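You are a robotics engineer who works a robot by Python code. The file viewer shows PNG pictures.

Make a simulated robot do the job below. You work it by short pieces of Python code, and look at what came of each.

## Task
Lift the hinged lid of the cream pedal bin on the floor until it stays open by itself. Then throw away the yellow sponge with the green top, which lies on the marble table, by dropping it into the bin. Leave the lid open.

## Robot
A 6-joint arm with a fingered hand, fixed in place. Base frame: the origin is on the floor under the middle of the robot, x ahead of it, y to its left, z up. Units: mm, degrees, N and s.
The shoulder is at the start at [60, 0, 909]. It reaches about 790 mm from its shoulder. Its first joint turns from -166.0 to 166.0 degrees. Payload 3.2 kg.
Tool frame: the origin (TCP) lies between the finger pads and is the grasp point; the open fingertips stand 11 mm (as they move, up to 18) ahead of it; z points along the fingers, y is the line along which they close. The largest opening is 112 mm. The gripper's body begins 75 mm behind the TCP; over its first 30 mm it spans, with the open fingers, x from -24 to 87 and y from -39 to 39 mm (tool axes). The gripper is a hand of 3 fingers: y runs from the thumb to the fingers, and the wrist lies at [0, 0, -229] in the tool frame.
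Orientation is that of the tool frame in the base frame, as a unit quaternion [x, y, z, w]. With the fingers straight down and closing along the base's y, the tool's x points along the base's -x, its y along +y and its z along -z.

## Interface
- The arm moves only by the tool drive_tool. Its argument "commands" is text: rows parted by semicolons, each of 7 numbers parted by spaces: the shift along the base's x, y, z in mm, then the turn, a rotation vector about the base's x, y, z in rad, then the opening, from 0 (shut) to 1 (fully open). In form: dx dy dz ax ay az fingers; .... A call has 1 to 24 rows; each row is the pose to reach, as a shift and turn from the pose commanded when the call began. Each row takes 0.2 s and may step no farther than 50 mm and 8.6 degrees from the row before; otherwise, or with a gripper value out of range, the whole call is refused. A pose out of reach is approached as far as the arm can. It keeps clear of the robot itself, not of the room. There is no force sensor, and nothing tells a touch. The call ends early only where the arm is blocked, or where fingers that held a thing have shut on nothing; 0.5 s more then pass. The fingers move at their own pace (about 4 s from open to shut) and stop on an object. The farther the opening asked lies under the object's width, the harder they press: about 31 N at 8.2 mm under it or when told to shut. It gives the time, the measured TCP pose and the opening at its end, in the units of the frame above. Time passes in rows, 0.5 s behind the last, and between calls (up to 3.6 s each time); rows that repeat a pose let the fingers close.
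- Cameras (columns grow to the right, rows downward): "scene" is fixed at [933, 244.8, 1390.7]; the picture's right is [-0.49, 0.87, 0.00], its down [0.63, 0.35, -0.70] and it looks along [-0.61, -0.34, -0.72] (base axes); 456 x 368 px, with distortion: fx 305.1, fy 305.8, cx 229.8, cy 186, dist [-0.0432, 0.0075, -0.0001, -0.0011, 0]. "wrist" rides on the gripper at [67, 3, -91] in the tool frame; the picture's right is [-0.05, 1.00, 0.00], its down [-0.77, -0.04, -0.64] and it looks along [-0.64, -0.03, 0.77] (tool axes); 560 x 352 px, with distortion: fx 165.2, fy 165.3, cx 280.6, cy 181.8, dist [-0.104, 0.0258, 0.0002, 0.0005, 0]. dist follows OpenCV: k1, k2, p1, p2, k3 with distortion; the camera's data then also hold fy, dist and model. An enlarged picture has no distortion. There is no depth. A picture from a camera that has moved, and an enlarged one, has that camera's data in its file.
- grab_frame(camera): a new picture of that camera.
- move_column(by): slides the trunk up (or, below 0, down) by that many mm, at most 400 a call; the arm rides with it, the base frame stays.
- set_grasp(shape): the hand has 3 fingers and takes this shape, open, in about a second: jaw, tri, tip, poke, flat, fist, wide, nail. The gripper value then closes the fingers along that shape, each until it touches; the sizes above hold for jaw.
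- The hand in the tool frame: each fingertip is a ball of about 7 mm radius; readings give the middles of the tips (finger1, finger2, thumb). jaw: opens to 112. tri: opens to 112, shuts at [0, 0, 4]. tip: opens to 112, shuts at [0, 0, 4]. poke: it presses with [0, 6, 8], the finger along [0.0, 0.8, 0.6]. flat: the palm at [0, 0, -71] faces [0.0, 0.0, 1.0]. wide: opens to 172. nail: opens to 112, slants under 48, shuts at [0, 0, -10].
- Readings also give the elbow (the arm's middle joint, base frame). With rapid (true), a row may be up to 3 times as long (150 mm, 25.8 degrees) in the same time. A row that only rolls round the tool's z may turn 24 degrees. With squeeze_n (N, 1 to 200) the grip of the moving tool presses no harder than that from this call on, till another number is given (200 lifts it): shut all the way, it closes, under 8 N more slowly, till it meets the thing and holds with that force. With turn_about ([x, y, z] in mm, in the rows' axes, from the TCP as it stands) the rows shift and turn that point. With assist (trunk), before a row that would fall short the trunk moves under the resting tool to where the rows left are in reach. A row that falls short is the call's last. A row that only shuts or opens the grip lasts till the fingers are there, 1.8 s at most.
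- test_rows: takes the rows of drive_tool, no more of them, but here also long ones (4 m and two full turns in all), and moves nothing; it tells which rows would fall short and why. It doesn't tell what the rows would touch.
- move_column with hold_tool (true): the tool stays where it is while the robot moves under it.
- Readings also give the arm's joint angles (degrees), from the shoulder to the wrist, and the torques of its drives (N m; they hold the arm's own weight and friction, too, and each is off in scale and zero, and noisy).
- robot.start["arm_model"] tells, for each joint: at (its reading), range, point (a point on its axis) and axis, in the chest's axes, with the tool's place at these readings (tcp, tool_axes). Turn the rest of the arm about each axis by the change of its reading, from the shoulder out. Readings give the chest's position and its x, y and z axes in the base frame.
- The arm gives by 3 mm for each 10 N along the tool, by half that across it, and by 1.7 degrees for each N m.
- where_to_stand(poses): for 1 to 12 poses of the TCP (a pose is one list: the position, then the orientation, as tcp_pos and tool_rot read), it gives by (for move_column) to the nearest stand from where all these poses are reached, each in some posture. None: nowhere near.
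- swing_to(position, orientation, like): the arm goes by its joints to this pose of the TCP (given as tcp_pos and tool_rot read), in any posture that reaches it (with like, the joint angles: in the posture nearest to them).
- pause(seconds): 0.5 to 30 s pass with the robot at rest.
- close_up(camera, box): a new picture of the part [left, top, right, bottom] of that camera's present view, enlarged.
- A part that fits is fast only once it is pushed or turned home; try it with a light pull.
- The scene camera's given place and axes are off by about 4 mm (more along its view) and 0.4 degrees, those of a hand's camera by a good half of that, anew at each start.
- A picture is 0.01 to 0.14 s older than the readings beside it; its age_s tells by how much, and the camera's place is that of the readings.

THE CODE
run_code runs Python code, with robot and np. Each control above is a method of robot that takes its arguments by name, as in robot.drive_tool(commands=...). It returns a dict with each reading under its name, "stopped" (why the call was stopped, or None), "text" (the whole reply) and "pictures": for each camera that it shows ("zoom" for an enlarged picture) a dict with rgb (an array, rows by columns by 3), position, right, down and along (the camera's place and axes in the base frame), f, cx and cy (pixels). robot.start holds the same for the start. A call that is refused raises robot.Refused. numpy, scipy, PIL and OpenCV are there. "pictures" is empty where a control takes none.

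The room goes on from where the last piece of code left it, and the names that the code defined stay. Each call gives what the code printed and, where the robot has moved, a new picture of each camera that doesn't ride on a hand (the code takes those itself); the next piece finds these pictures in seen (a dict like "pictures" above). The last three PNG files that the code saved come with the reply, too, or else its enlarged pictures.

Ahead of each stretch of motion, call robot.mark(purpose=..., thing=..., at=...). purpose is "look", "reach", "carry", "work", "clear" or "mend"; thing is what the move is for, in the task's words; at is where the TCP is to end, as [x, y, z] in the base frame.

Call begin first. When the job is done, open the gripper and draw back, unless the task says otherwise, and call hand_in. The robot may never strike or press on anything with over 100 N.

Request:
begin()

```text
The code runs in /workdir/runs/start0.
clock: 0.0
tcp_pos: [415.2, -20.0, 1002.3]
tool_rot: [0.0, 1.0, 0.001, 0.0]
grip_width: 112.1
shape: jaw
fingertips: [[9.3, 62.5, 5.1], [-10.8, 62.2, 4.8], [0.1, -63.2, 4.1]]
joint angles: [3.2, 11.9, 0.0, 76.8, -36.2, 111.4, -129.4]
joint torques: [0.81, -8.07, -0.53, -4.28, -0.05, 0.09, 0.14]
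elbow: [151.5, -5.9, 1192.9]
trunk travel left (down, up): [-392.0, 198.0]
chest position: [0.7, -0.7, 908.6]
chest axes: [[1.0, -0.0002, 0.0], [0.0002, 1.0, -0.0001], [0.0, 0.0001, 1.0]]
at 0 s; pictures: scene
```

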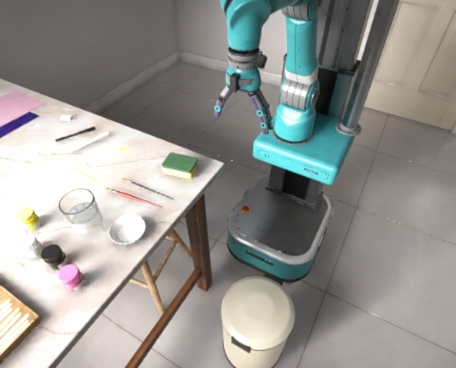

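```python
import json
from PIL import Image
print({k:(v if k!='pictures' else list(v.keys())) for k,v in robot.start.items()})
def sv(p,name,scale=1):
    im=Image.fromarray(p['rgb'])
    if scale!=1: im=im.resize((int(im.width*scale),int(im.height*scale)),Image.LANCZOS)
    im.save(name)
def info(p): return {k:v for k,v in p.items() if k!='rgb'}
r=robot.close_up(camera='scene',box=[200,260,320,368]); zb=r['pictures']['zoom']; sv(zb,'zb.png'); print(info(zb), zb['rgb'].shape)
r=robot.close_up(camera='scene',box=[140,130,230,205]); zs=r['pictures']['zoom']; sv(zs,'zs.png'); print(info(zs), zs['rgb'].shape)
r=robot.grab_frame(camera='wrist'); w0=r['pictures']['wrist']; sv(w0,'w0.png',2); print(info(w0))
```

```text
{'stopped': None, 'text': 'clock: 0.0\ntcp_pos: [415.2, -20.0, 1002.3]\ntool_rot: [0.0, 1.0, 0.001, 0.0]\ngrip_width: 112.1\nshape: jaw\nfingertips: [[9.3, 62.5, 5.1], [-10.8, 62.2, 4.8], [0.1, -63.2, 4.1]]\njoint angles: [3.2, 11.9, 0.0, 76.8, -36.2, 111.4, -129.4]\njoint torques: [0.81, -8.07, -0.53, -4.28, -0.05, 0.09, 0.14]\nelbow: [151.5, -5.9, 1192.9]\ntrunk travel left (down, up): [-392.0, 198.0]\nchest position: [0.7, -0.7, 908.6]\nchest axes: [[1.0, -0.0002, 0.0], [0.0002, 1.0, -0.0001], [0.0, 0.0001, 1.0]]', 'clock': 0.0, 'tcp_pos': [415.2, -20.0, 1002.3], 'tool_rot': [0.0, 1.0, 0.001, 0.0], 'grip_width': 112.1, 'shape': 'jaw', 'fingertips': [[9.3, 62.5, 5.1], [-10.8, 62.2, 4.8], [0.1, -63.2, 4.1]], 'joint angles': [3.2, 11.9, 0.0, 76.8, -36.2, 111.4, -129.4], 'joint torques': [0.81, -8.07, -0.53, -4.28, -0.05, 0.09, 0.14], 'elbow': [151.5, -5.9, 1192.9], 'trunk travel left (down, up)': [-392.0, 198.0], 'chest position': [0.7, -0.7, 908.6], 'chest axes': [[1.0, -0.0002, 0.0], [0.0002, 1.0, -0.0001], [0.0, 0.0001, 1.0]], 'pictures': ['scene', 'wrist'],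 'arm_model': {'at': [3.21, 11.88, 0.0, 76.76, -36.23, 111.37, -129.36], 'range': [[-164.0, 164.0], [-84.0, 118.0], [0.0, 0.0], [2.0, 147.0], [-164.0, 164.0], [-164.0, 164.0], [-172.0, 172.0]], 'point': [[60.0, 0.0, -152.2], [60.0, -0.1, 0.1], [78.3, -1.1, 86.9], [154.0, -5.3, 282.5], [236.6, -10.0, 318.4], [413.9, -19.9, 322.6], [414.0, -19.9, 252.6]], 'axis': [[0.0, 0.0001, -1.0], [0.0561, 0.9984, 0.0001], [0.0, 0.0, 0.0], [0.0561, 0.9984, 0.0001], [0.9981, -0.0561, 0.0236], [0.5504, 0.6687, -0.4999], [0.0005, 0.0001, -1.0]], 'slides': [False, False, False, False, False, False, False], 'tcp': [414.0, -19.9, 93.8], 'tool_axes': [[-1.0, 0.0015, -0.0005], [0.0015, 1.0, 0.0001], [0.0005, 0.0001, -1.0]]}}
{'position': array([ 933. ,  244.8, 1390.7]), 'right': array([-0.4888,  0.8724,  0.    ]), 'down': array([ 0.6265,  0.351 , -0.6959]), 'along': array([-0.6071, -0.3402, -0.7181]), 'f': 1022.9, 'cx': 123.9, 'cy': -248.3, 'age_s': 0.084} (373, 456, 3)
{'position': array([ 933. ,  244.8, 1390.7]), 'right': array([-0.4888,  0.8724,  0.    ]), 'down': array([ 0.6265,  0.351 , -0.6959]), 'along': array([-0.6071, -0.3402, -0.7181]), 'f': 1512.7, 'cx': 450.8, 'cy': 278.2, 'age_s': 0.084} (373, 456, 3)
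{'position': array([ 346.6,  -15.7, 1093.6]), 'right': array([0.0489, 0.9988, 0.    ]), 'down': array([ 0.7701, -0.0377,  0.6369]), 'along': array([ 0.6361, -0.0312, -0.771 ]), 'f': 165.2, 'cx': 280.6, 'cy': 181.8, 'fy': 165.3, 'dist': array([-0.104 ,  0.0258,  0.0002,  0.0005,  0.    ]), 'model': 'radial', 'age_s': 0.096}
at 0 s; pictures: zb.png, zs.png, w0.png
```

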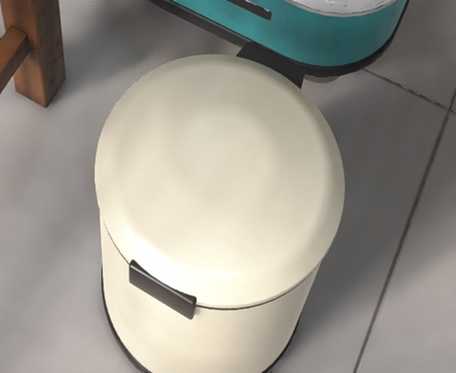

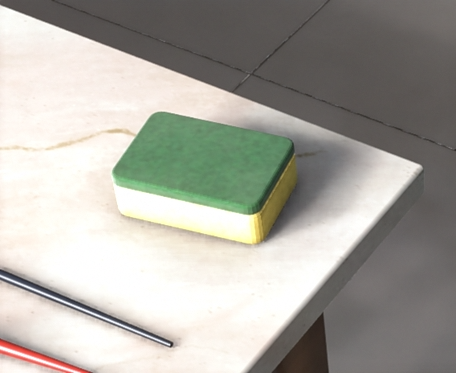

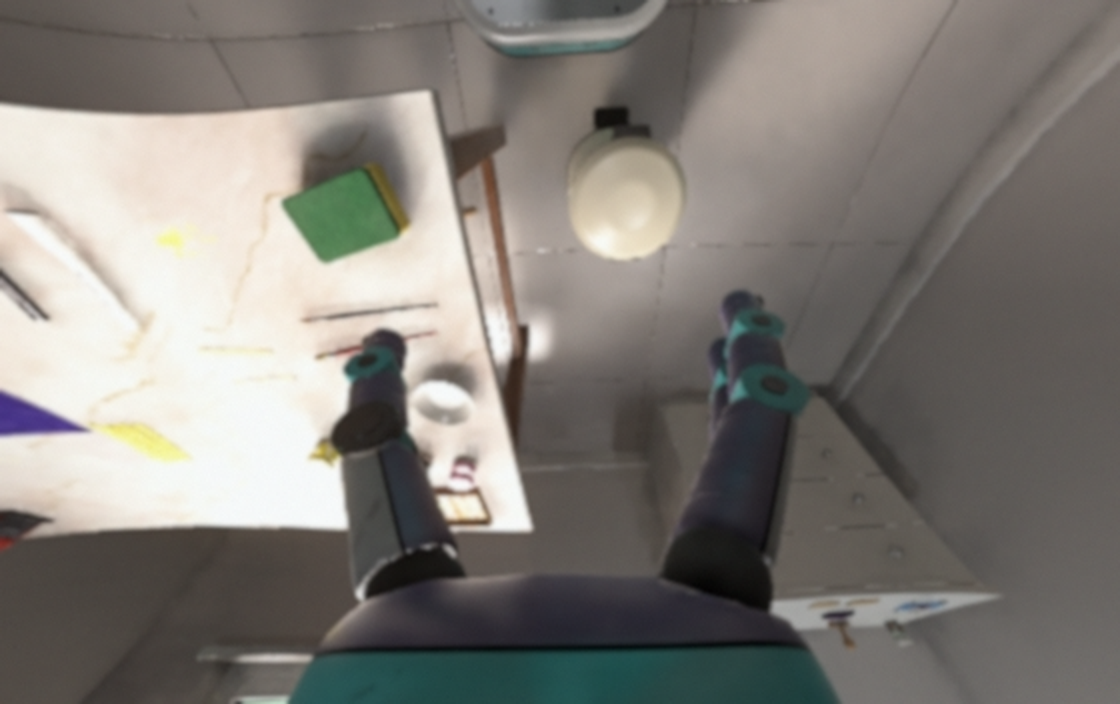

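```python
r=robot.close_up(camera='wrist',box=[265,45,365,140]); zwb=r['pictures']['zoom']; sv(zwb,'a.png',2); print(info(zwb), zwb['rgb'].shape)
r=robot.close_up(camera='scene',box=[220,320,276,365]); zb1=r['pictures']['zoom']; sv(zb1,'b.png',2); print(info(zb1), zb1['rgb'].shape)
r=robot.close_up(camera='scene',box=[245,260,301,305]); zb2=r['pictures']['zoom']; sv(zb2,'c.png',2); print(info(zb2), zb2['rgb'].shape)
```

```text
{'position': array([ 346.6,  -15.7, 1093.6]), 'right': array([0.0489, 0.9988, 0.    ]), 'down': array([ 0.7701, -0.0377,  0.6369]), 'along': array([ 0.6361, -0.0312, -0.771 ]), 'f': 538.7, 'cx': 157.0, 'cy': 487.1, 'age_s': 0.096} (350, 560, 3)
{'position': array([ 933. ,  244.8, 1390.7]), 'right': array([-0.4888,  0.8724,  0.    ]), 'down': array([ 0.6265,  0.351 , -0.6959]), 'along': array([-0.6071, -0.3402, -0.7181]), 'f': 2434.5, 'cx': 79.1, 'cy': -1075.6, 'age_s': 0.084} (373, 456, 3)
{'position': array([ 933. ,  244.8, 1390.7]), 'right': array([-0.4888,  0.8724,  0.    ]), 'down': array([ 0.6265,  0.351 , -0.6959]), 'along': array([-0.6071, -0.3402, -0.7181]), 'f': 2452.7, 'cx': -122.5, 'cy': -593.4, 'age_s': 0.084} (373, 456, 3)
at 0 s; pictures: a.png, b.png, c.png
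```

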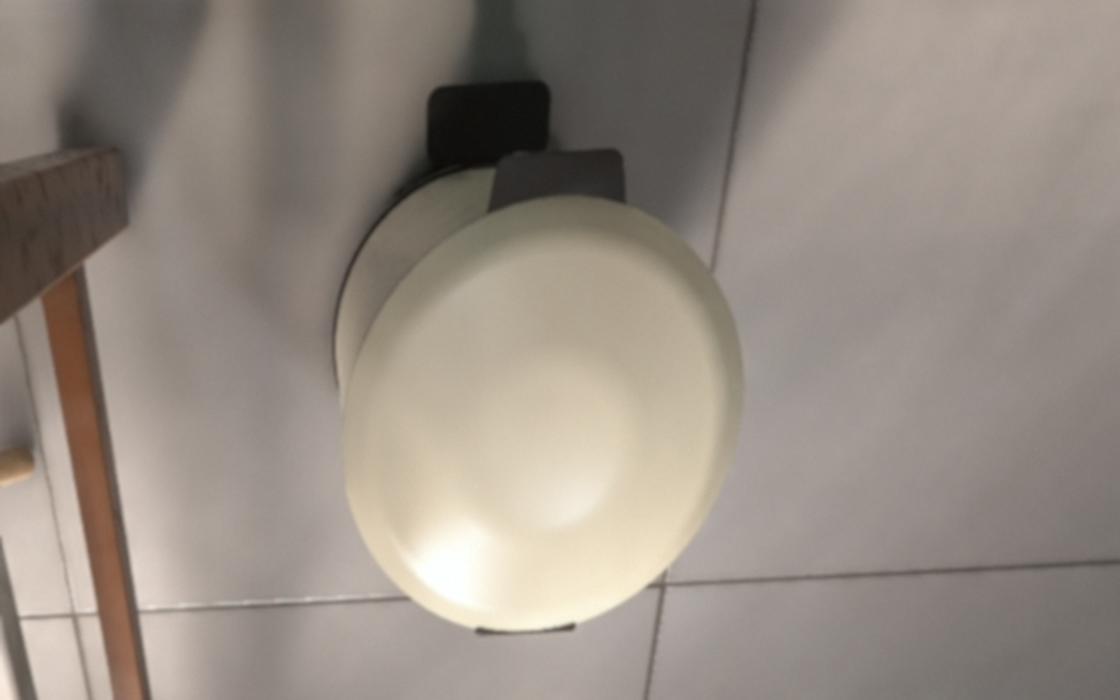

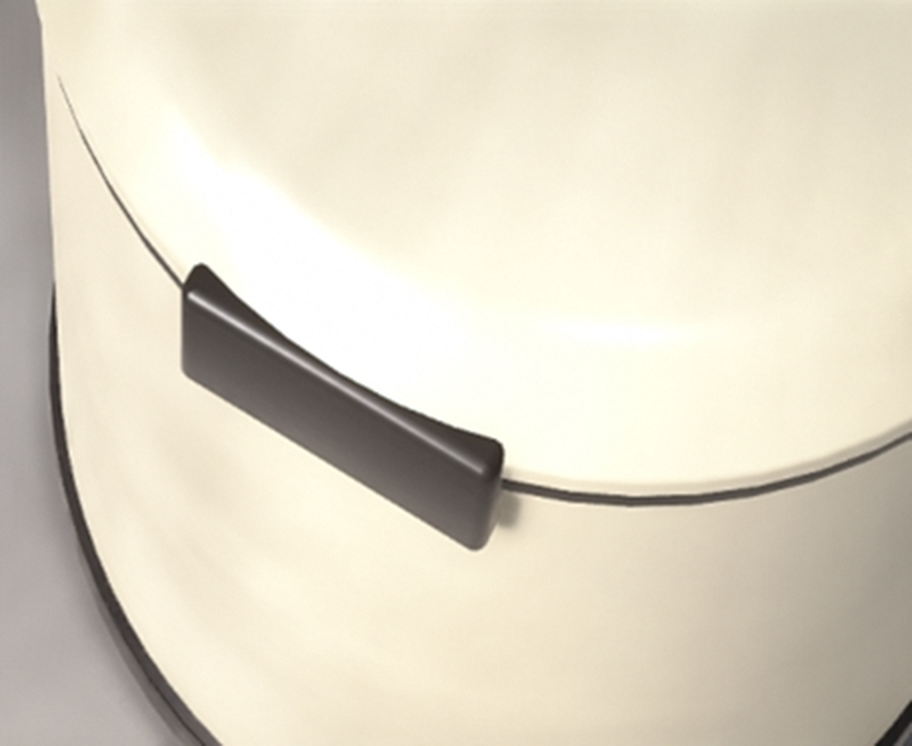

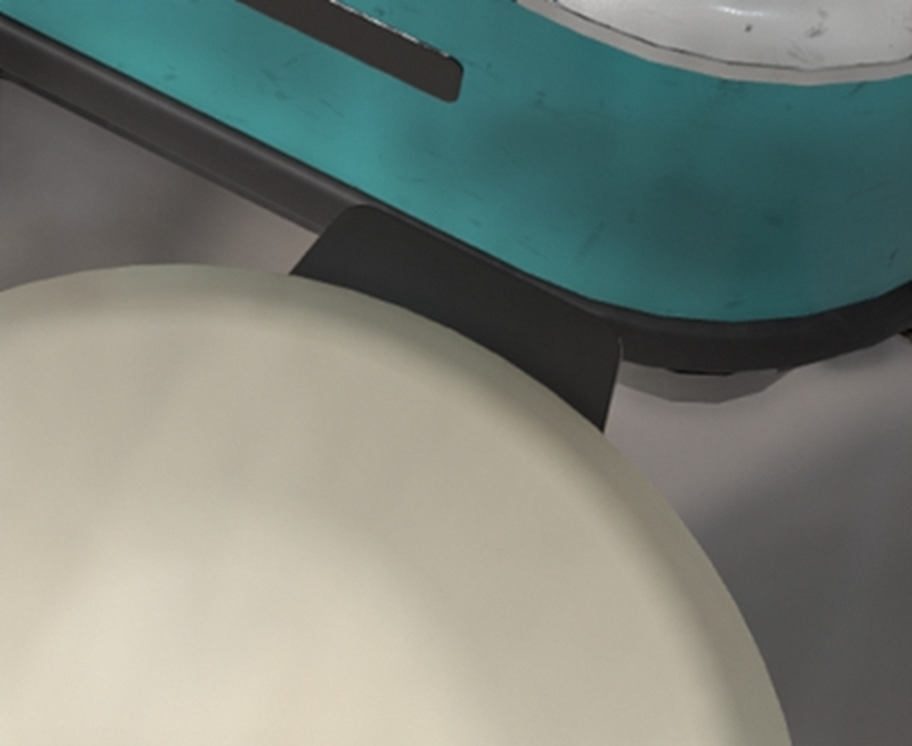

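```python
import cv2
from scipy.spatial.transform import Rotation as R
from scipy.optimize import least_squares
def ray(p,u,v):
    if 'dist' in p:
        K=np.array([[p['f'],0,p['cx']],[0,p.get('fy',p['f']),p['cy']],[0,0,1]])
        x,y=cv2.undistortPointsIter(np.array([[[u,v]]],float),K,np.array(p['dist']),None,None,(cv2.TERM_CRITERIA_COUNT|cv2.TERM_CRITERIA_EPS,100,1e-9))[0,0]
    else:
        x=(u-p['cx'])/p['f'];y=(v-p['cy'])/p['f']
    d=p['along']+x*p['right']+y*p['down']
    return np.array(p['position'],float),d/np.linalg.norm(d)
def proj(p,X):
    X=np.atleast_2d(X)-p['position']
    z=X@p['along'];x=X@p['right']/z;y=X@p['down']/z
    if 'dist' in p:
        k1,k2,p1,p2,k3=p['dist'];r2=x*x+y*y;s=1+k1*r2+k2*r2*r2+k3*r2**3
        x,y=x*s+2*p1*x*y+p2*(r2+2*x*x),y*s+p1*(r2+2*y*y)+2*p2*x*y
    return np.c_[x*p['f']+p['cx'],y*p.get('fy',p['f'])+p['cy']]
def tri(*rays):
    A=np.zeros((3,3));b=np.zeros(3)
    for o,d in rays:
        M=np.eye(3)-np.outer(d,d);A+=M;b+=M@o
    X=np.linalg.solve(A,b)
    return X.round(1),[round(float(np.linalg.norm(np.cross(X-o,d))),1) for o,d in rays]
def onz(p,u,v,z):
    o,d=ray(p,u,v);return (o+d*(z-o[2])/d[2]).round(1)
def r2(p,u,v,s=2): return ray(p,(u+.5)/s-.5,(v+.5)/s-.5)
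print('tab -y',tri(r2(zwb,500,152),r2(zb2,352,198)))
print('tab +y',tri(r2(zwb,622,148),r2(zb2,625,328)))
print('hinge -y',tri(r2(zwb,476,634),r2(zb1,186,290)))
print('hinge +y',tri(r2(zwb,575,629),r2(zb1,490,472)))
print('tab root -y',tri(r2(zwb,488,212),r2(zb2,290,275)))
print('tab root +y',tri(r2(zwb,626,204),r2(zb2,603,432)))
r=robot.close_up(camera='wrist',box=[125,60,225,145]); zws=r['pictures']['zoom']; sv(zws,'a.png',2); print(info(zws), zws['rgb'].shape)
r=robot.close_up(camera='scene',box=[152,142,208,187]); zs2=r['pictures']['zoom']; sv(zs2,'b.png',2); print(info(zs2))
sv(robot.start['pictures']['scene'],'c.png',2.5)
```

```text
tab -y (array([378.3,  87.9, 351.3]), [3.9, 3.9])
tab +y (array([379.2, 154.9, 353.2]), [4.8, 4.8])
hinge -y (array([647.9,  86.7, 357.1]), [4.0, 4.0])
hinge +y (array([647.9, 155.1, 357.2]), [3.2, 3.2])
tab root -y (array([404.5,  83.2, 354. ]), [4.7, 4.7])
tab root +y (array([404.6, 160.2, 353.1]), [4.5, 4.5])
{'position': array([ 346.6,  -15.7, 1093.6]), 'right': array([0.0489, 0.9988, 0.    ]), 'down': array([ 0.7701, -0.0377,  0.6369]), 'along': array([ 0.6361, -0.0312, -0.771 ]), 'f': 586.6, 'cx': 689.5, 'cy': 483.0, 'age_s': 0.096} (350, 560, 3)
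{'position': array([ 933. ,  244.8, 1390.7]), 'right': array([-0.4888,  0.8724,  0.    ]), 'down': array([ 0.6265,  0.351 , -0.6959]), 'along': array([-0.6071, -0.3402, -0.7181]), 'f': 2474.6, 'cx': 633.0, 'cy': 360.5, 'age_s': 0.084}
at 0 s; pictures: a.png, b.png, c.png
```

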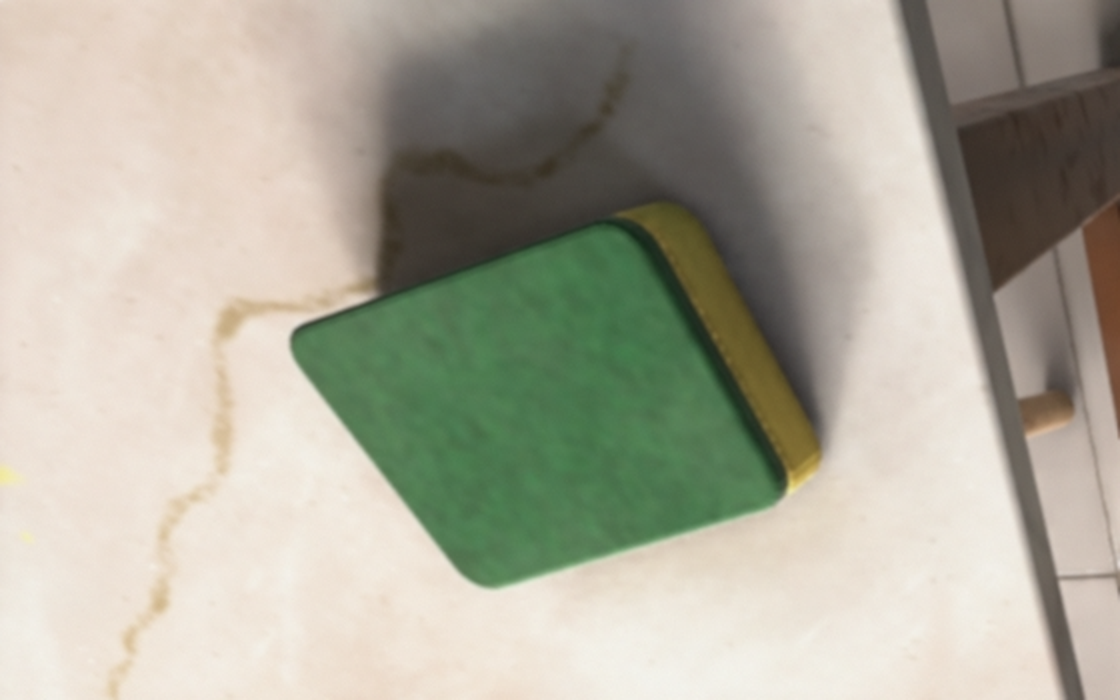

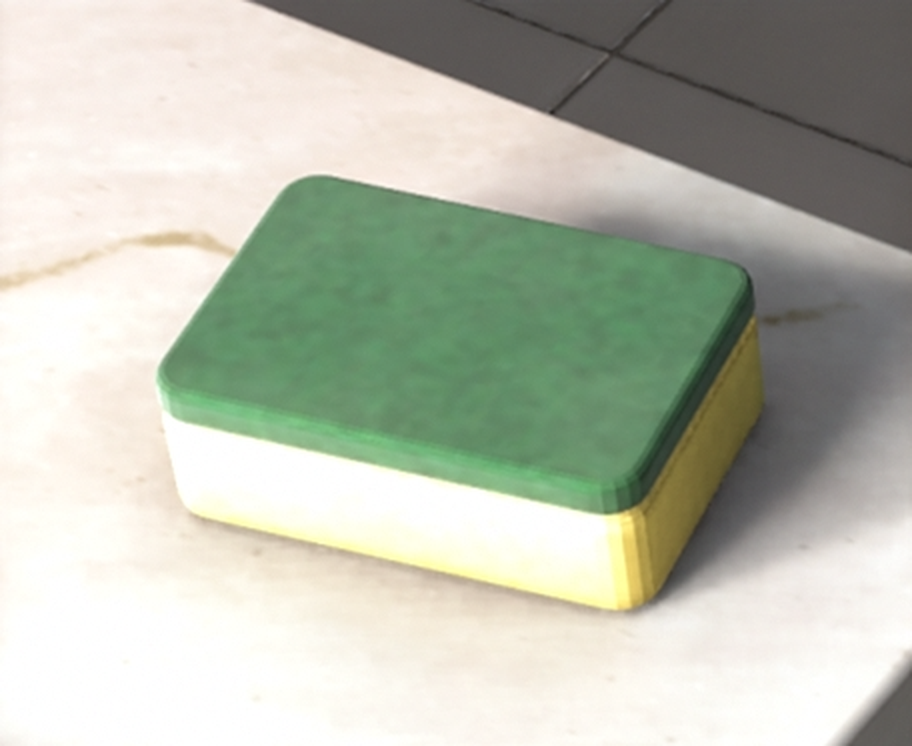

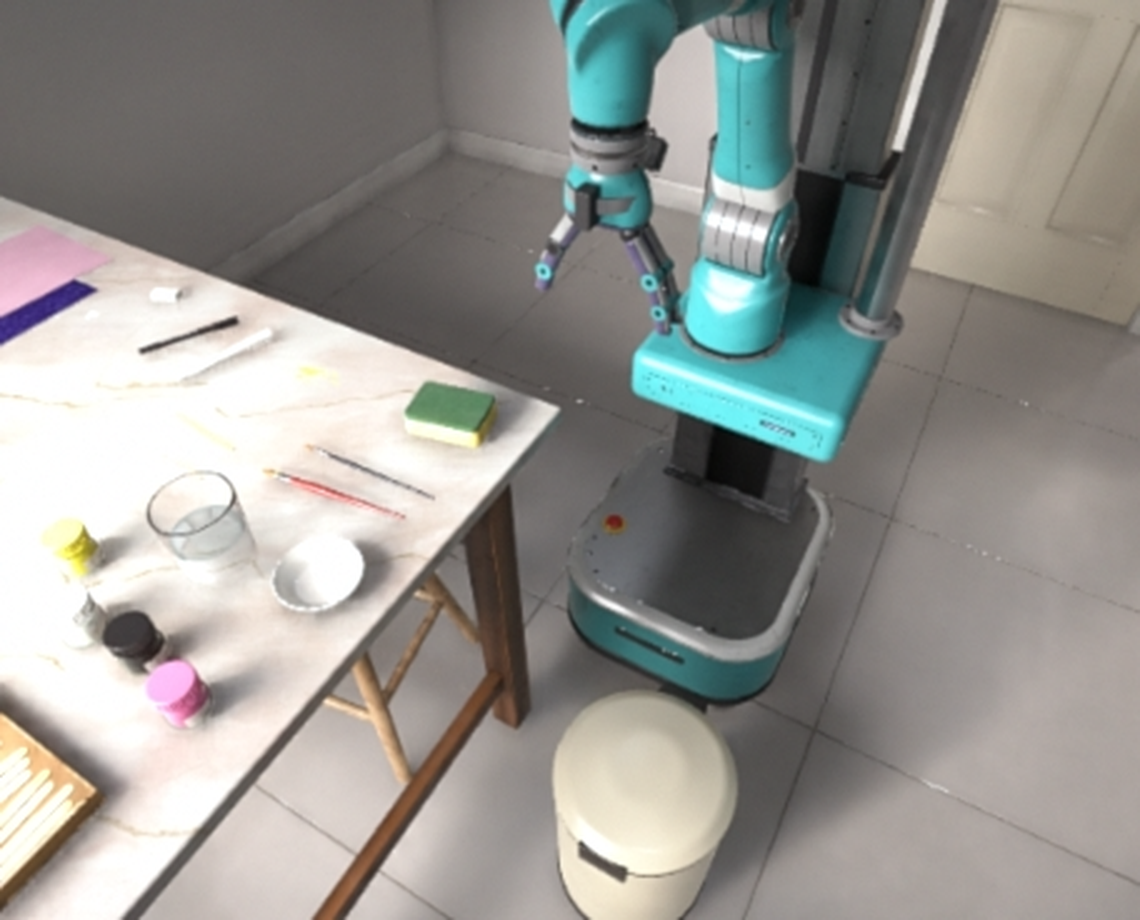

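```python
sc0=robot.start['pictures']['scene']; print(info(sc0))
C=[tri(r2(zws,283,333),r2(zs2,303,168)),tri(r2(zws,625,214),r2(zs2,757,263)),tri(r2(zws,790,500),r2(zs2,632,490)),tri(r2(zws,478,593),r2(zs2,150,385))]
for c in C: print(c)
print('vein',tri(r2(zws,228,315),r2(zs2,160,238)), tri(r2(zws,622,75),r2(zs2,800,317)))
print('table corner',tri(r2(w0,431,90),ray(zs,424,166)))
print('bottom corner',tri(r2(zws,822,462),r2(zs2,640,610)))
# lid outline
lw=[(565,195),(680,235),(730,310),(745,390),(725,480),(660,578),(525,630),(410,598),(350,505),(345,420),(375,325),(430,250)]
ls=[(215,55),(150,70),(108,115),(95,170),(103,220),(230,305),(290,288),(335,232),(345,180),(330,125),(300,88)]
for z in (345,353,360,365):
    for p,pts,s in ((zwb,lw,2),(zb,ls,1)):
        P=np.array([onz(p,u/s,v/s,z)[:2] for u,v in pts])
        f=least_squares(lambda c:np.linalg.norm(P-c[:2],axis=1)-c[2],[520,120,120]);print(z,f.x.round(1),np.abs(f.fun).max().round(1))
# base front
for u,v in ((500,55),(560,55),(620,48)): print(onz(w0,u/2,v/2,100),onz(w0,u/2,v/2,200))
```

```text
{'position': array([ 933. ,  244.8, 1390.7]), 'right': array([-0.4888,  0.8724,  0.    ]), 'down': array([ 0.6265,  0.351 , -0.6959]), 'along': array([-0.6071, -0.3402, -0.7181]), 'f': 305.1, 'cx': 229.8, 'cy': 186.0, 'fy': 305.8, 'dist': array([-0.0432,  0.0075, -0.0001, -0.0011,  0.    ]), 'model': 'radial', 'age_s': 0.084}
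(array([ 392.9, -265.6,  797.1]), [0.9, 0.9])
(array([ 374.1, -177.1,  797.1]), [1.6, 1.6])
(array([ 434.8, -164. ,  796. ]), [2.0, 2.0])
(array([ 454.2, -254.2,  796.2]), [1.4, 1.4])
vein (array([ 393.6, -305.3,  763.8]), [0.7, 0.7]) (array([ 351.5, -184.9,  763. ]), [1.2, 1.2])
table corner (array([ 326.7, -117.2,  764.2]), [3.0, 3.0])
bottom corner (array([ 434.4, -166.6,  765.2]), [2.7, 2.7])
345 [528.9 120.4 126.7] 2.1
345 [518.5 123.7 127.1] 1.5
353 [526.9 118.9 125.4] 2.0
353 [521.7 124.6 126.1] 1.5
360 [525.3 117.6 124.2] 2.0
360 [524.5 125.4 125.3] 1.5
365 [524.1 116.7 123.3] 2.0
365 [526.4 126.  124.7] 1.5
[ 236.2 -152.3  100. ] [ 247.3 -138.5  200. ]
[244.4 -13.9 100. ] [254.7 -14.1 200. ]
[237.4 123.9 100. ] [248.4 109.9 200. ]
at 0 s; pictures: none, as the robot has not moved
```

```python
r=robot.close_up(camera='scene',box=[195,45,295,140]); zh=r['pictures']['zoom']; sv(zh,'a.png',2)
am=robot.start['arm_model']
q0=np.array(am['at']);PT=np.array(am['point']);AX=np.array(am['axis']);RG=np.array(am['range'])
def fk(q,full=False):
    Rm=np.eye(3);t=np.zeros(3);pts=[]
    for i in range(7):
        pts.append(Rm@PT[i]+t)
        if i==2: continue
        Ri=R.from_rotvec(AX[i]/np.linalg.norm(AX[i])*np.radians(q[i]-q0[i])).as_matrix()
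        t=t+Rm@(PT[i]-Ri@PT[i]);Rm=Rm@Ri
    P=Rm@np.array(am['tcp'])+t;M=Rm@np.array(am['tool_axes']).T
    return (P,M,np.array(pts)) if full else (P,M)
idx=[0,1,3,4,5,6]
def ik(P,M,cz,seed):
    c=np.array([0.7,-0.7,cz])
    def f(x):
        q=np.zeros(7);q[idx]=x;p,m=fk(q)
        return np.r_[p+c-P,200*R.from_matrix(m@M.T).as_rotvec()]
    s=least_squares(f,np.clip(np.array(seed,float)[idx],RG[idx,0]+.01,RG[idx,1]-.01),bounds=(RG[idx,0],RG[idx,1]))
    q=np.zeros(7);q[idx]=s.x
    return q,np.linalg.norm(s.fun)
def ori(p,yaw=0,flip=False):
    p=np.radians(p);z=np.array([np.cos(p),0,-np.sin(p)]);y=np.array([-np.sin(p),0,-np.cos(p)])
    if flip:y=-y
    return R.from_euler('z',yaw,degrees=True).as_matrix()@np.c_[np.cross(y,z),y,z]
def pose(P,M): return [float(v) for v in P]+[float(v) for v in R.from_matrix(M).as_quat()]
np.set_printoptions(suppress=True,precision=1,linewidth=160)
for flip in (False,True):
  for p in (25,35,45,55):
    for yaw in (0,-25):
        M=ori(p,yaw,flip);P=np.array([390,120,338])-M@np.array([0,-63 if flip else 63,4])
        r=robot.where_to_stand(poses=[pose(P,M)])
        print(flip,p,yaw,P,r['text'][:150].replace('\n',' | '))
        for cz in (909,800,700,600):
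            q,e=ik(P,M,cz,q0);print('     ',cz,q,round(e,1))
```

```text
False 25 0 [413.  120.  396.8] by: -100.0
      909 [ -39.8  115.9    0.    85.2   65.9  -98.2 -136.5] 0.0
      800 [ -39.8   95.8    0.   114.4   70.2 -108.3 -126.5] 0.0
      700 [ -46.6   75.2    0.   131.6 -164.    99.2  -11.8] 20.8
      600 [ -44.3   52.     0.   146.8 -164.    92.6  -15.1] 14.3
False 25 -25 [410.8 110.3 396.8] by: -100.0
      909 [ -50.8  114.2    0.    73.  -129.8   79.2  -14.8] 0.0
      800 [ -50.8   92.3    0.   103.3 -134.2   82.6   -7.6] 0.0
      700 [ -50.8   72.9    0.   122.3 -134.    82.4   -7.8] 0.0
      600 [ -50.8   51.7    0.   135.  -129.5   78.9  -15.4] 0.0
False 35 0 [422.9 120.  391.9] by: 0.0
      909 [ -34.7  109.1    0.    90.7   54.1  -85.2 -143.7] 0.0
      800 [ -34.7   88.7    0.   117.3   56.   -92.3 -137.7] 0.0
      700 [ -40.3   67.2    0.   132.3 -164.    81.6  -11.9] 19.7
      600 [ -37.1   43.9    0.   145.5 -164.    72.7  -15. ] 8.8
False 35 -25 [419.8 106.1 391.9] by: -100.0
      909 [ -44.5  107.8    0.    80.9 -134.6   68.6   -9.3] 0.0
      800 [ -44.5   86.4    0.   107.9 -138.6   71.8   -4.5] 0.0
      700 [ -44.5   66.7    0.   124.9 -136.7   70.2   -6.7] 0.0
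      600 [ -44.5   45.1    0.   135.3 -128.3   64.6  -17. ] 0.0
False 45 0 [431.7 120.  385.4] by: 0.0
      909 [ -30.   103.4    0.    92.4   43.5  -69.4 -151.8] 0.0
      800 [ -30.    82.6    0.   117.1   44.1  -73.8 -148.5] 0.0
      700 [ -30.    62.2    0.   133.1   43.4  -68.8 -152.2] 0.0
      600 [ -30.2   38.8    0.   141.9 -164.    53.2  -13.7] 0.7
False 45 -25 [427.8 102.4 385.4] by: -100.0
      909 [ -37.9  102.8    0.    84.9 -138.6   57.1   -6.1] 0.0
      800 [ -37.9   81.6    0.   109.8   70.1  -59.6 -151. ] 0.0
      700 [ -37.9   61.7    0.   125.1 -137.7   56.5   -7. ] 0.0
      600 [ -37.9   40.4    0.   133.4 -124.2   49.4  -21.1] 0.0
False 55 0 [439.3 120.  377.4] by: 0.0
      909 [ -26.    99.3    0.    90.6   34.8  -51.3 -160.3] 0.0
      800 [ -26.    78.2    0.   113.8   34.7  -53.7 -158.5] 0.0
      700 [ -26.    58.     0.   128.    35.1  -47.1 -163.7] 0.0
      600 [ -26.    36.4    0.   135.  -155.1   31.9  -16.3] 0.0
False 55 -25 [434.7  99.2 377.4] by: -100.0
      909 [ -31.4   99.3    0.    85.5   62.6  -44.  -162.1] 0.0
      800 [ -31.4   78.     0.   108.8 -142.8   45.6   -2.8] 0.0
      700 [ -31.4   58.3    0.   122.7 -135.5   41.3   -9.2] 0.0
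      600 [ -31.4   38.     0.   129.4 -114.2   34.4  -30.3] 0.0
True 25 0 [413.  120.  396.8] by: -100.0
      909 [-39.8 115.9   0.   85.3  65.9 -98.3  43.5] 0.0
      800 [ -39.8   95.8    0.   114.4   70.2 -108.4   53.5] 0.0
      700 [ -39.8   76.9    0.   134.5   70.8 -109.7   54.9] 0.0
      600 [-41.   54.4   0.  147.   68.2 -98.2  43.8] 7.6
True 25 -25 [410.8 110.3 396.8] by: -100.0
      909 [-50.8 114.2   0.   73.1  95.1 -79.2  30.2] 0.0
      800 [-50.8  92.3   0.  103.3  93.2 -82.6  39.9] 0.0
      700 [-50.8  72.9   0.  122.4  93.3 -82.5  39.6] 0.0
      600 [-50.8  51.7   0.  135.   95.3 -79.   29.5] 0.0
True 35 0 [422.9 120.  391.9] by: 0.0
      909 [-34.6 109.1   0.   90.7  54.1 -85.2  36.3] 0.0
      800 [-34.6  88.7   0.  117.3  56.  -92.4  42.3] 0.0
      700 [-34.6  68.8   0.  135.3  55.4 -90.2  40.5] 0.0
      600 [-34.6  44.9   0.  147.   52.5 -76.7  29. ] 0.0
True 35 -25 [419.8 106.1 391.9] by: -100.0
      909 [-44.5 107.8   0.   80.9  83.1 -68.6  28.4] 0.0
      800 [-44.5  86.4   0.  108.   81.2 -71.8  35.3] 0.0
      700 [-44.5  66.7   0.  125.   82.  -70.3  32.1] 0.0
      600 [ -44.5   45.1    0.   135.3 -128.4   64.6  163. ] 0.0
True 45 0 [431.7 120.  385.4] by: 0.0
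      909 [-30.  103.4   0.   92.4  43.4 -69.4  28.2] 0.0
      800 [-30.   82.6   0.  117.1  44.  -73.9  31.5] 0.0
      700 [-30.   62.2   0.  133.1  43.4 -68.8  27.8] 0.0
      600 [-30.   38.9   0.  142.1  43.6 -53.5  14.9] 0.0
True 45 -25 [427.8 102.4 385.4] by: -100.0
      909 [-37.9 102.8   0.   85.   71.8 -57.2  24.4] 0.0
      800 [-37.9  81.6   0.  109.8  70.1 -59.6  29.1] 0.0
      700 [-37.9  61.7   0.  125.1  72.4 -56.5  23.2] 0.0
      600 [ -37.9   40.4    0.   133.4 -124.2   49.5  158.9] 0.0
True 55 0 [439.3 120.  377.4] by: 0.0
      909 [-26.   99.3   0.   90.6  34.7 -51.3  19.7] 0.0
      800 [-26.   78.2   0.  113.8  34.7 -53.8  21.5] 0.0
      700 [-26.   58.    0.  128.   35.1 -47.1  16.3] 0.0
      600 [-26.   36.4   0.  135.1  41.1 -31.9   0. ] 0.0
True 55 -25 [434.7  99.2 377.4] by: -100.0
      909 [-31.3  99.3   0.   85.5  62.6 -44.   17.9] 0.0
      800 [-31.3  78.    0.  108.9  60.9 -45.6  21. ] 0.0
      700 [-31.3  58.3   0.  122.8  65.8 -41.4  12.2] 0.0
      600 [ -31.3   37.9    0.   129.5 -114.3   34.4  149.7] 0.0
at 0 s; pictures: scene, a.png
```

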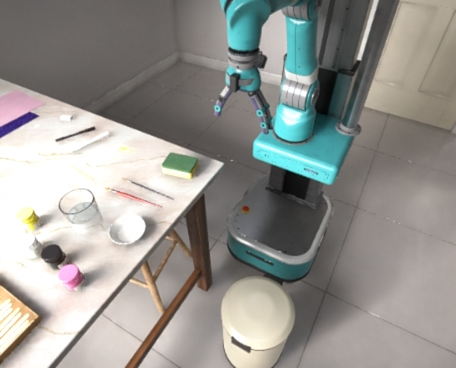

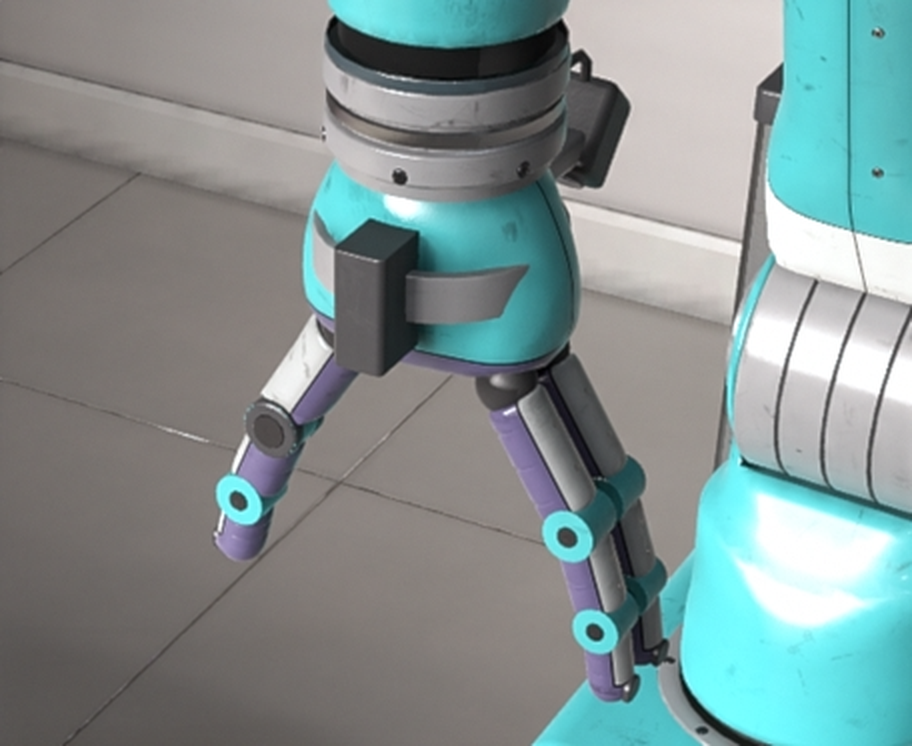

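```python
from scipy.spatial.transform import Slerp
FT=np.array([0,62.4,5.0])
def hook(tip,p=30,yaw=-20):
    M=ori(p,yaw);return np.array(tip,float)-M@FT,M
def bez(ctrl,t):
    c=[np.array(x,float) for x in ctrl]
    while len(c)>1: c=[a*(1-t)+b*t for a,b in zip(c[:-1],c[1:])]
    return c[0]
def ease(n,a=0.2):
    t=np.arange(1,n+1)/n;v=1/(1-a)
    return np.where(t<a,v*t*t/(2*a),np.where(t>1-a,1-v*(1-t)**2/(2*a),v*(t-a/2)))
def curve(ctrl,M0,M1,n,rs=(0,1),a=0.2):
    ts=np.linspace(0,1,400);B=np.array([bez(ctrl,t) for t in ts]);L=np.r_[0,np.cumsum(np.linalg.norm(np.diff(B,axis=0),axis=1))]
    sl=Slerp([0,1],R.from_matrix([M0,M1]));out=[]
    for s in ease(n,a):
        t=np.interp(s*L[-1],L,ts);out.append((bez(ctrl,t),sl(np.clip((s-rs[0])/(rs[1]-rs[0]),0,1)).as_matrix()))
    return out
def rows(path,P0,M0,g):
    g=np.broadcast_to(g,len(path));o=[];pp,pm=P0,M0;mx=[0,0]
    for (P,M),gg in zip(path,g):
        mx=[max(mx[0],np.linalg.norm(P-pp)),max(mx[1],np.degrees(R.from_matrix(M@pm.T).magnitude()))];pp,pm=P,M
        o.append(' '.join('%.2f'%v for v in P-P0)+' '+' '.join('%.5f'%v for v in R.from_matrix(M@M0.T).as_rotvec())+' %.3f'%gg)
    print('rows',len(o),'max step',np.round(mx,1))
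    return '; '.join(o)
def sim(path,cz,q,every=2):
    for i,(P,M) in enumerate(path):
        q,e=ik(P,M,cz,q)
        if i%every==0 or i==len(path)-1:
            pts=fk(q,True)[2]+[0.7,-0.7,cz];print(i,P,q,round(e,1),'el',pts[3],'wr',pts[5])
    return q
cz=799
P0=np.array(robot.start['tcp_pos'])-[0,0,110];M0=R.from_quat(robot.start['tool_rot']).as_matrix()
P1,M1=hook([352,122,345])
pa=curve([P0,[400,100,750],P1+[-10,0,150],P1],M0,M1,18,rs=(0,0.9))
rows(pa,P0,M0,1);q=sim(pa,cz,q0)
H=np.array([645,122,350.])
def tipat(th,r,off=-8):
    t=np.radians(th);return H+r*np.array([-np.cos(t),0,np.sin(t)])+off*np.array([np.sin(t),0,np.cos(t)])
pb=[hook(tipat(th,255),30+15*max(0,th-30)/70) for th in np.linspace(0,100,11)]
q=sim(pb,cz,q,1)
```

```text
rows 18 max step [36.2  6.9]
0 [414.8 -16.8 888.5] [   2.3   11.4    0.    78.4  -35.6  109.2 -128.1] 0.0 el [ 152.4   -4.4 1082.3] wr [ 413.2  -15.  1117.2]
2 [411.2   7.3 856.4] [  -4.6    7.7    0.    90.5  -33.2   93.8 -118.8] 0.0 el [ 133.6    5.1 1087.7] wr [ 396.1   26.1 1084. ]
4 [403.8  42.5 795.8] [ -16.3    5.3    0.   108.5  -35.6   70.6 -101.6] 0.0 el [ 119.4   16.4 1090.4] wr [ 361.9   87.4 1016.2]
6 [395.7  69.8 729.3] [-27.4   8.8   0.  123.2 -48.5  51.4 -77.3] 0.0 el [ 130.9   35.6 1086.1] wr [323.2 135.1 936.3]
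8 [387.8  89.2 660. ] [-37.   19.6   0.  133.6 -78.3  42.2 -40.8] 0.0 el [ 165.7   78.4 1066.2] wr [283.6 167.3 848.1]
10 [381.2 101.9 589.1] [ -45.    37.8    0.   137.8 -112.3   50.1   -8. ] 0.0 el [ 207.9  146.6 1011.9] wr [245.8 184.5 754. ]
12 [376.6 109.2 517.2] [ -51.2   60.     0.   134.2 -131.2   67.     3.7] 0.0 el [232.  212.  917.5] wr [212.5 187.7 656. ]
14 [375.5 112.4 446.7] [ -54.6   80.7    0.   123.3 -139.6   81.3    1.6] 0.0 el [232.9 241.6 813.5] wr [189.3 180.2 561.2]
16 [376.9 112.8 406.6] [ -54.4   88.3    0.   115.3 -139.6   81.2    1.2] 0.0 el [233.5 240.4 773.9] wr [190.8 180.7 521. ]
17 [377.2 112.8 401.5] [ -54.3   89.2    0.   114.2 -139.6   81.1    1.1] 0.0 el [233.5 239.8 769.1] wr [191.1 180.7 516. ]
0 [415.2 112.8 398.5] [ -47.1   88.7    0.   109.4 -143.8   80.7   -5.1] 0.0 el [262.3 216.6 771.8] wr [229.1 180.7 513. ]
1 [417.7 112.8 442.9] [ -46.7   80.1    0.   117.8 -144.1   80.7   -5.4] 0.0 el [264.4 215.6 816.3] wr [231.6 180.7 557.4]
2 [427.9 112.8 486.2] [ -45.1   71.3    0.   123.7 -144.1   79.4   -7.8] 0.0 el [266.2 205.3 861.7] wr [241.8 180.7 600.7]
3 [445.4 112.8 527.1] [ -42.4   62.7    0.   126.8 -143.3   76.3  -12.2] 0.0 el [266.1 187.  904.8] wr [259.3 180.7 641.6]
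4 [471.7 112.1 563.3] [ -38.    53.8    0.   126.6 -140.9   68.2  -18.3] 0.0 el [264.4 158.7 946.5] wr [289.7 178.4 685. ]
5 [504.1 111.4 594.6] [ -33.6   47.3    0.   122.7 -135.7   58.7  -26.2] 0.0 el [260.8 132.4 974.8] wr [326.5 176.1 723.5]
6 [541.6 110.7 620. ] [ -29.5   44.     0.   115.3 -127.4   49.2  -36.5] 0.0 el [260.7 112.6 988.2] wr [368.7 173.7 755.9]
7 [583.2 110.  638.8] [ -25.9   44.1    0.   104.8 -115.1   41.1  -50.3] 0.0 el [267.8  99.8 987.8] wr [415.1 171.3 781.5]
8 [627.5 109.4 650.3] [-22.8  47.4   0.   91.5 -98.2  35.9 -69.3] 0.0 el [282.7  92.4 974.1] wr [464.6 168.7 799.6]
9 [673.4 108.7 654.1] [-20.1  54.    0.   74.5 -77.8  35.3 -93.5] 0.0 el [304.   88.5 945.6] wr [515.8 166.1 809.8]
10 [719.5 108.1 650.2] [ -18.    65.     0.    50.5  -58.3   42.  -120.6] 0.0 el [329.3  86.3 893.5] wr [567.5 163.5 812. ]
at 0 s; pictures: none, as the robot has not moved
```

```python
for u,v in ((635,357),(833,428),(890,335)): print(onz(sc0,u/2.5,v/2.5,640),onz(sc0,u/2.5,v/2.5,700),onz(sc0,u/2.5,v/2.5,750))
for z in (600,640,680,720,757): print(z,proj(sc0,[60,0,z])*2.5)
def down(yang):
    a=np.radians(yang);y=np.array([np.cos(a),np.sin(a),0]);z=np.array([0,0,-1.]);return np.c_[np.cross(y,z),y,z]
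keys=[(P1,M1),pb[0],pb[3],pb[6],pb[10],([414,-215,780],down(11.5)),([414,-215,880],down(11.5)),([510,120,420],down(60))]
print(robot.where_to_stand(poses=[pose(*k) for k in keys])['text'])
Ps=np.array(robot.start['tcp_pos'])
pt=curve([Ps,[400,100,800],P1+[-10,0,150],P1],M0,M1,20,rs=(0,0.9))
print(robot.test_rows(commands=rows(pt,Ps,M0,1))['text'])
```

```text
[  43.1 -143.5  640. ] [ 114.2 -112.5  700. ] [173.5 -86.6 750. ]
[ 50.6 179.2 640. ] [121.1 184.4 700. ] [179.9 188.8 750. ]
[-219.2  199.7  640. ] [-127.1  203.3  700. ] [-50.4 206.3 750. ]
600 [[711.9 411.6]]
640 [[715.2 391.9]]
680 [[718.8 371.2]]
720 [[722.5 349.4]]
757 [[726.1 328.2]]
by: None
rows 20 max step [39.   6.2]
would fall short: row 15, 16, 17, 18, 19, 20 (row 15: the arm would meet the robot's body; short by 42.0 mm and 7.0 degrees; the last pose is in reach with the trunk moved by -50.0 mm; with assist the robot looks for a place from which the rows are in reach)
fingertips at the last pose, as now bent (base frame): [[348.0, 113.0, 346.0], [354.0, 132.0, 346.0], [409.0, 101.0, 455.0]]
at 0 s; pictures: scene
```

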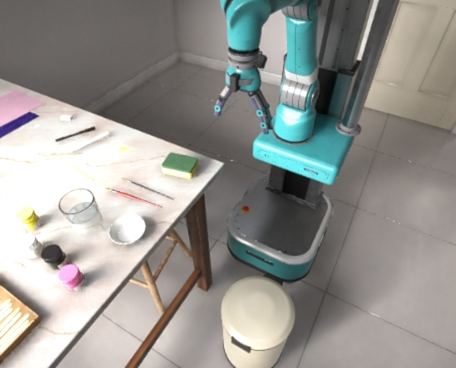

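```python
for k in keys: print(k[0],robot.where_to_stand(poses=[pose(*k)])['text'])
def shelfclear(q,cz):
    P,M,pts=fk(q,True)
    segs=[(pts[3],pts[4]),(pts[4],pts[5]),(pts[5],P-75*M[:,2])]
    lo=np.array([-100,-95,-235]);hi=np.array([180,192,-155]);d=1e9
    for a,b in segs:
        for t in np.linspace(0,1,15):
            x=a+(b-a)*t;d=min(d,np.linalg.norm(x-np.clip(x,lo,hi)))
    return d
for p,yaw in ((30,-20),(35,-20),(40,-20),(35,-30),(40,-15)):
    for tip in ([362,122,345],[390,122,338],[393,122,390],[403,122,430]):
        P,M=hook(tip,p,yaw)
        print(p,yaw,tip,robot.where_to_stand(poses=[pose(P,M)])['text'],[(c,round(shelfclear(ik(P,M,c,[-50,88,0,110,-140,80,0])[0],c))) for c in (909,860,800,700,640,600,560)])
```

```text
[377.2 112.8 401.5] by: -300.0
[415.2 112.8 398.5] by: -100.0
[445.4 112.8 527.1] by: 0.0
[541.6 110.7 620. ] by: 0.0
[719.5 108.1 650.2] by: None
[414, -215, 780] by: 0.0
[414, -215, 880] by: 100.0
[510, 120, 420] by: -200.0
30 -20 [362, 122, 345] by: -100.0 [(909, 49), (860, 46), (800, 32), (700, 20), (640, 37), (600, 71), (560, 105)]
30 -20 [390, 122, 338] by: -100.0 [(909, 62), (860, 70), (800, 60), (700, 48), (640, 54), (600, 80), (560, 114)]
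30 -20 [393, 122, 390] by: 0.0 [(909, 72), (860, 64), (800, 52), (700, 54), (640, 92), (600, 126), (560, 160)]
30 -20 [403, 122, 430] by: 0.0 [(909, 74), (860, 65), (800, 61), (700, 83), (640, 131), (600, 165), (560, 199)]
35 -20 [362, 122, 345] by: 0.0 [(909, 62), (860, 56), (800, 43), (700, 35), (640, 57), (600, 89), (560, 121)]
35 -20 [390, 122, 338] by: -100.0 [(909, 79), (860, 81), (800, 71), (700, 63), (640, 74), (600, 100), (560, 132)]
35 -20 [393, 122, 390] by: 0.0 [(909, 83), (860, 75), (800, 66), (700, 73), (640, 112), (600, 144), (560, 176)]
35 -20 [403, 122, 430] by: 0.0 [(909, 86), (860, 77), (800, 76), (700, 104), (640, 150), (600, 182), (560, 214)]
40 -20 [362, 122, 345] by: 0.0 [(909, 75), (860, 69), (800, 55), (700, 51), (640, 77), (600, 107), (560, 137)]
40 -20 [390, 122, 338] by: -100.0 [(909, 96), (860, 94), (800, 83), (700, 79), (640, 94), (600, 120), (560, 150)]
40 -20 [393, 122, 390] by: 0.0 [(909, 96), (860, 88), (800, 82), (700, 92), (640, 131), (600, 161), (560, 191)]
40 -20 [403, 122, 430] by: 0.0 [(909, 98), (860, 92), (800, 92), (700, 124), (640, 168), (600, 198), (560, 228)]
35 -30 [362, 122, 345] by: -100.0 [(909, 64), (860, 65), (800, 54), (700, 47), (640, 65), (600, 96), (560, 127)]
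35 -30 [390, 122, 338] by: -100.0 [(909, 74), (860, 88), (800, 81), (700, 75), (640, 84), (600, 108), (560, 139)]
35 -30 [393, 122, 390] by: 0.0 [(909, 90), (860, 85), (800, 78), (700, 84), (640, 119), (600, 150), (560, 181)]
35 -30 [403, 122, 430] by: 0.0 [(909, 95), (860, 88), (800, 88), (700, 113), (640, 156), (600, 187), (560, 219)]
40 -15 [362, 122, 345] by: 0.0 [(909, 76), (860, 67), (800, 52), (700, 47), (640, 75), (600, 105), (560, 135)]
40 -15 [390, 122, 338] by: 0.0 [(909, 98), (860, 93), (800, 80), (700, 75), (640, 91), (600, 118), (560, 148)]
40 -15 [393, 122, 390] by: 0.0 [(909, 95), (860, 85), (800, 78), (700, 89), (640, 129), (600, 159), (560, 189)]
40 -15 [403, 122, 430] by: 0.0 [(909, 96), (860, 88), (800, 88), (700, 121), (640, 166), (600, 196), (560, 226)]
at 0 s; pictures: scene
```

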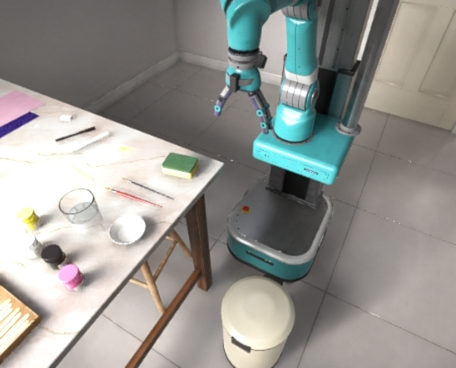

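```python
cz=908.6
def sim(path,cz,q,every=2):
    for i,(P,M) in enumerate(path):
        q,e=ik(P,M,cz,q)
        if i%every==0 or i==len(path)-1:
            pts=fk(q,True)[2]+[0.7,-0.7,cz];print(i,P,q,round(e,1),'wr',pts[5],'shelf',round(shelfclear(q,cz)))
    return q
P1,M1=hook([361,122,352],40,-15)
pa=curve([Ps,[440,100,800],P1+[10,0,150],P1],M0,M1,20,rs=(0,0.97))
ra=rows(pa,Ps,M0,1);q=sim(pa,cz,q0)
print(robot.test_rows(commands=ra)['text'])
pb=[hook(tipat(th,255),35-10*th/100,-15) for th in np.linspace(0,100,11)]
q=sim(pb,cz,q,1)
print(robot.test_rows(commands=rows(pa[3::4]+[hook([370,122,335],38,-15)]+pb,Ps,M0,1))['text'])
```

```text
rows 20 max step [38.9  5.7]
0 [415.7 -17.5 998.1] [   2.6   11.7    0.    77.9  -35.6  109.6 -128.5] 0.0 wr [ 414.7  -16.6 1226.9] shelf 396
2 [419.2   1.1 964.2] [  -2.2   10.1    0.    87.6  -32.    95.7 -121.4] 0.0 wr [ 409.2   12.6 1192.5] shelf 370
4 [423.1  31.5 898. ] [ -10.4   10.2    0.   102.8  -29.8   72.5 -109.1] 0.0 wr [ 394.5   60.5 1123.2] shelf 319
6 [424.   57.7 824.8] [-18.1  14.6   0.  115.6 -34.9  50.  -92.5] 0.0 wr [ 373.3  101.7 1043.5] shelf 268
8 [422.2  77.9 749.7] [-24.9  24.2   0.  124.5 -57.1  32.5 -62.3] 0.0 wr [347.9 132.7 959.1] shelf 226
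10 [418.1  92.9 673.4] [ -30.8   38.7    0.   128.7 -102.9   31.   -16.6] 0.0 wr [319.8 153.6 870.9] shelf 177
12 [412.3 103.2 596.5] [ -35.8   56.7    0.   126.9 -133.1   44.7    5.4] 0.0 wr [290.4 164.9 780. ] shelf 113
14 [405.7 109.5 519.3] [ -39.9   75.8    0.   118.9 -145.9   59.7    7.4] 0.0 wr [261.3 167.1 687.2] shelf 81
16 [399.3 112.2 446.7] [ -42.8   93.5    0.   105.8 -151.3   70.2    1.6] 0.0 wr [236.  161.5 599.2] shelf 72
18 [396.4 112.6 407.9] [ -43.7  102.2    0.    96.6 -151.8   72.1   -1.7] 0.0 wr [227.1 158.1 555. ] shelf 74
19 [396.  112.6 403. ] [ -43.7  103.1    0.    95.4 -151.5   71.8   -1.9] 0.0 wr [226.8 158.1 550.1] shelf 74
every row is in reach
fingertips at the last pose, as now bent (base frame): [[358.0, 112.0, 353.0], [363.0, 132.0, 353.0], [437.0, 101.0, 449.0]]
0 [420.6 113.8 396. ] [ -42.4  107.2    0.    86.8 -150.3   74.6   -7.7] 0.0 wr [239.6 162.4 527.3] shelf 85
1 [422.2 114.  440.9] [ -42.6   99.1    0.    98.  -152.2   78.2   -6.4] 0.0 wr [239.  163.2 568.9] shelf 80
2 [431.4 114.3 484.8] [ -41.6   91.2    0.   106.5 -153.6   80.1   -6.9] 0.0 wr [246.1 164.1 609.4] shelf 79
3 [448.  114.5 526.1] [ -39.6   83.6    0.   112.1 -154.5   80.2   -9.1] 0.0 wr [260.6 164.9 647.4] shelf 84
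4 [471.4 114.8 563.8] [ -36.9   76.6    0.   114.9 -154.8   78.5  -12.4] 0.0 wr [282.  165.6 681.7] shelf 101
5 [500.9 115.  596.7] [ -33.9   70.7    0.   114.6 -154.2   75.   -16.5] 0.0 wr [309.6 166.4 711.2] shelf 129
6 [535.6 115.3 623.8] [ -30.8   66.7    0.   111.4 -152.7   70.1  -21. ] 0.0 wr [342.3 167.2 734.8] shelf 161
7 [574.3 115.6 644.3] [ -27.9   64.9    0.   105.2 -150.3   64.5  -25.7] 0.0 wr [379.2 167.9 751.8] shelf 196
8 [615.9 115.8 657.6] [ -25.3   65.7    0.    96.3 -147.    58.5  -30.7] 0.0 wr [419.  168.7 761.5] shelf 231
9 [659.1 116.1 663.3] [ -23.1   69.     0.    84.6 -142.3   52.5  -36.6] 0.0 wr [460.5 169.4 763.6] shelf 259
10 [702.5 116.3 661.2] [ -21.2   75.2    0.    69.4 -135.5   46.3  -44.3] 0.0 wr [502.2 170.1 757.9] shelf 251
rows 17 max step [155.6  22.7]
every row is in reach
fingertips at the last pose, as now bent (base frame): [[678.0, 112.0, 603.0], [683.0, 132.0, 603.0], [730.0, 109.0, 717.0]]
at 0 s; pictures: scene
```

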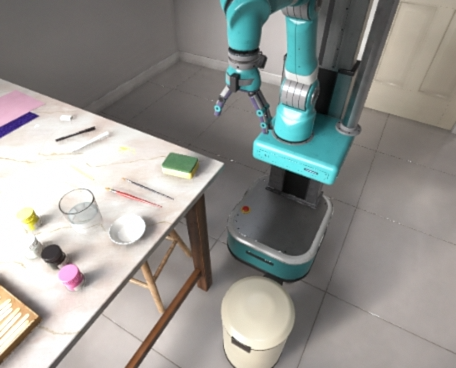

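```python
P1,M1=hook([361,122,372],40,-15)
pa=curve([Ps,[440,100,800],P1+[10,0,140],P1],M0,M1,19,rs=(0,1))
ra=rows(pa,Ps,M0,1)
t=robot.test_rows(commands=ra)['text'];print(t)
assert t.startswith('every row')
robot.mark(purpose='reach',thing='lid of the cream pedal bin',at=[float(v) for v in P1])
r=robot.drive_tool(commands=ra);print(r['text'])
cP,cM=P1,M1
w1=robot.grab_frame(camera='wrist')['pictures']['wrist'];sv(w1,'a.png',2)
uv=proj(w1,[[378,88,353],[378,155,353],[361,122,372]]);print(uv)
c=uv.mean(0)
z1=robot.close_up(camera='wrist',box=[int(c[0]-80),int(c[1]-55),int(c[0]+80),int(c[1]+55)])['pictures']['zoom'];sv(z1,'b.png',2)
```

```text
rows 19 max step [39.7  5.8]
every row is in reach
fingertips at the last pose, as now bent (base frame): [[358.0, 112.0, 373.0], [363.0, 132.0, 373.0], [437.0, 101.0, 469.0]]
clock: 4.3
tcp_pos: [396.4, 114.0, 422.8]
tool_rot: [-0.549, 0.719, -0.338, 0.258]
grip_width: 112.1
shape: jaw
fingertips: [[9.3, 62.5, 5.1], [-10.8, 62.2, 4.8], [0.1, -63.2, 4.1]]
joint angles: [-44.0, 99.6, 0.0, 100.1, -152.0, 73.1, -1.2]
joint torques: [1.14, -11.05, -0.56, 0.79, 0.02, 0.6, 0.17]
elbow: [264.8, 198.3, 823.4]
joints allow a turn about the tool's z of: [170.0, -170.0]
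trunk travel left (down, up): [-392.0, 198.0]
chest position: [0.7, -0.7, 908.6]
chest axes: [[1.0, 0.0, 0.0], [0.0, 1.0, -0.0001], [0.0, 0.0001, 1.0]]
[[357.7 109. ]
 [358.6 185. ]
 [367.2 163.3]]
at 4 s; pictures: scene, a.png, b.png
```

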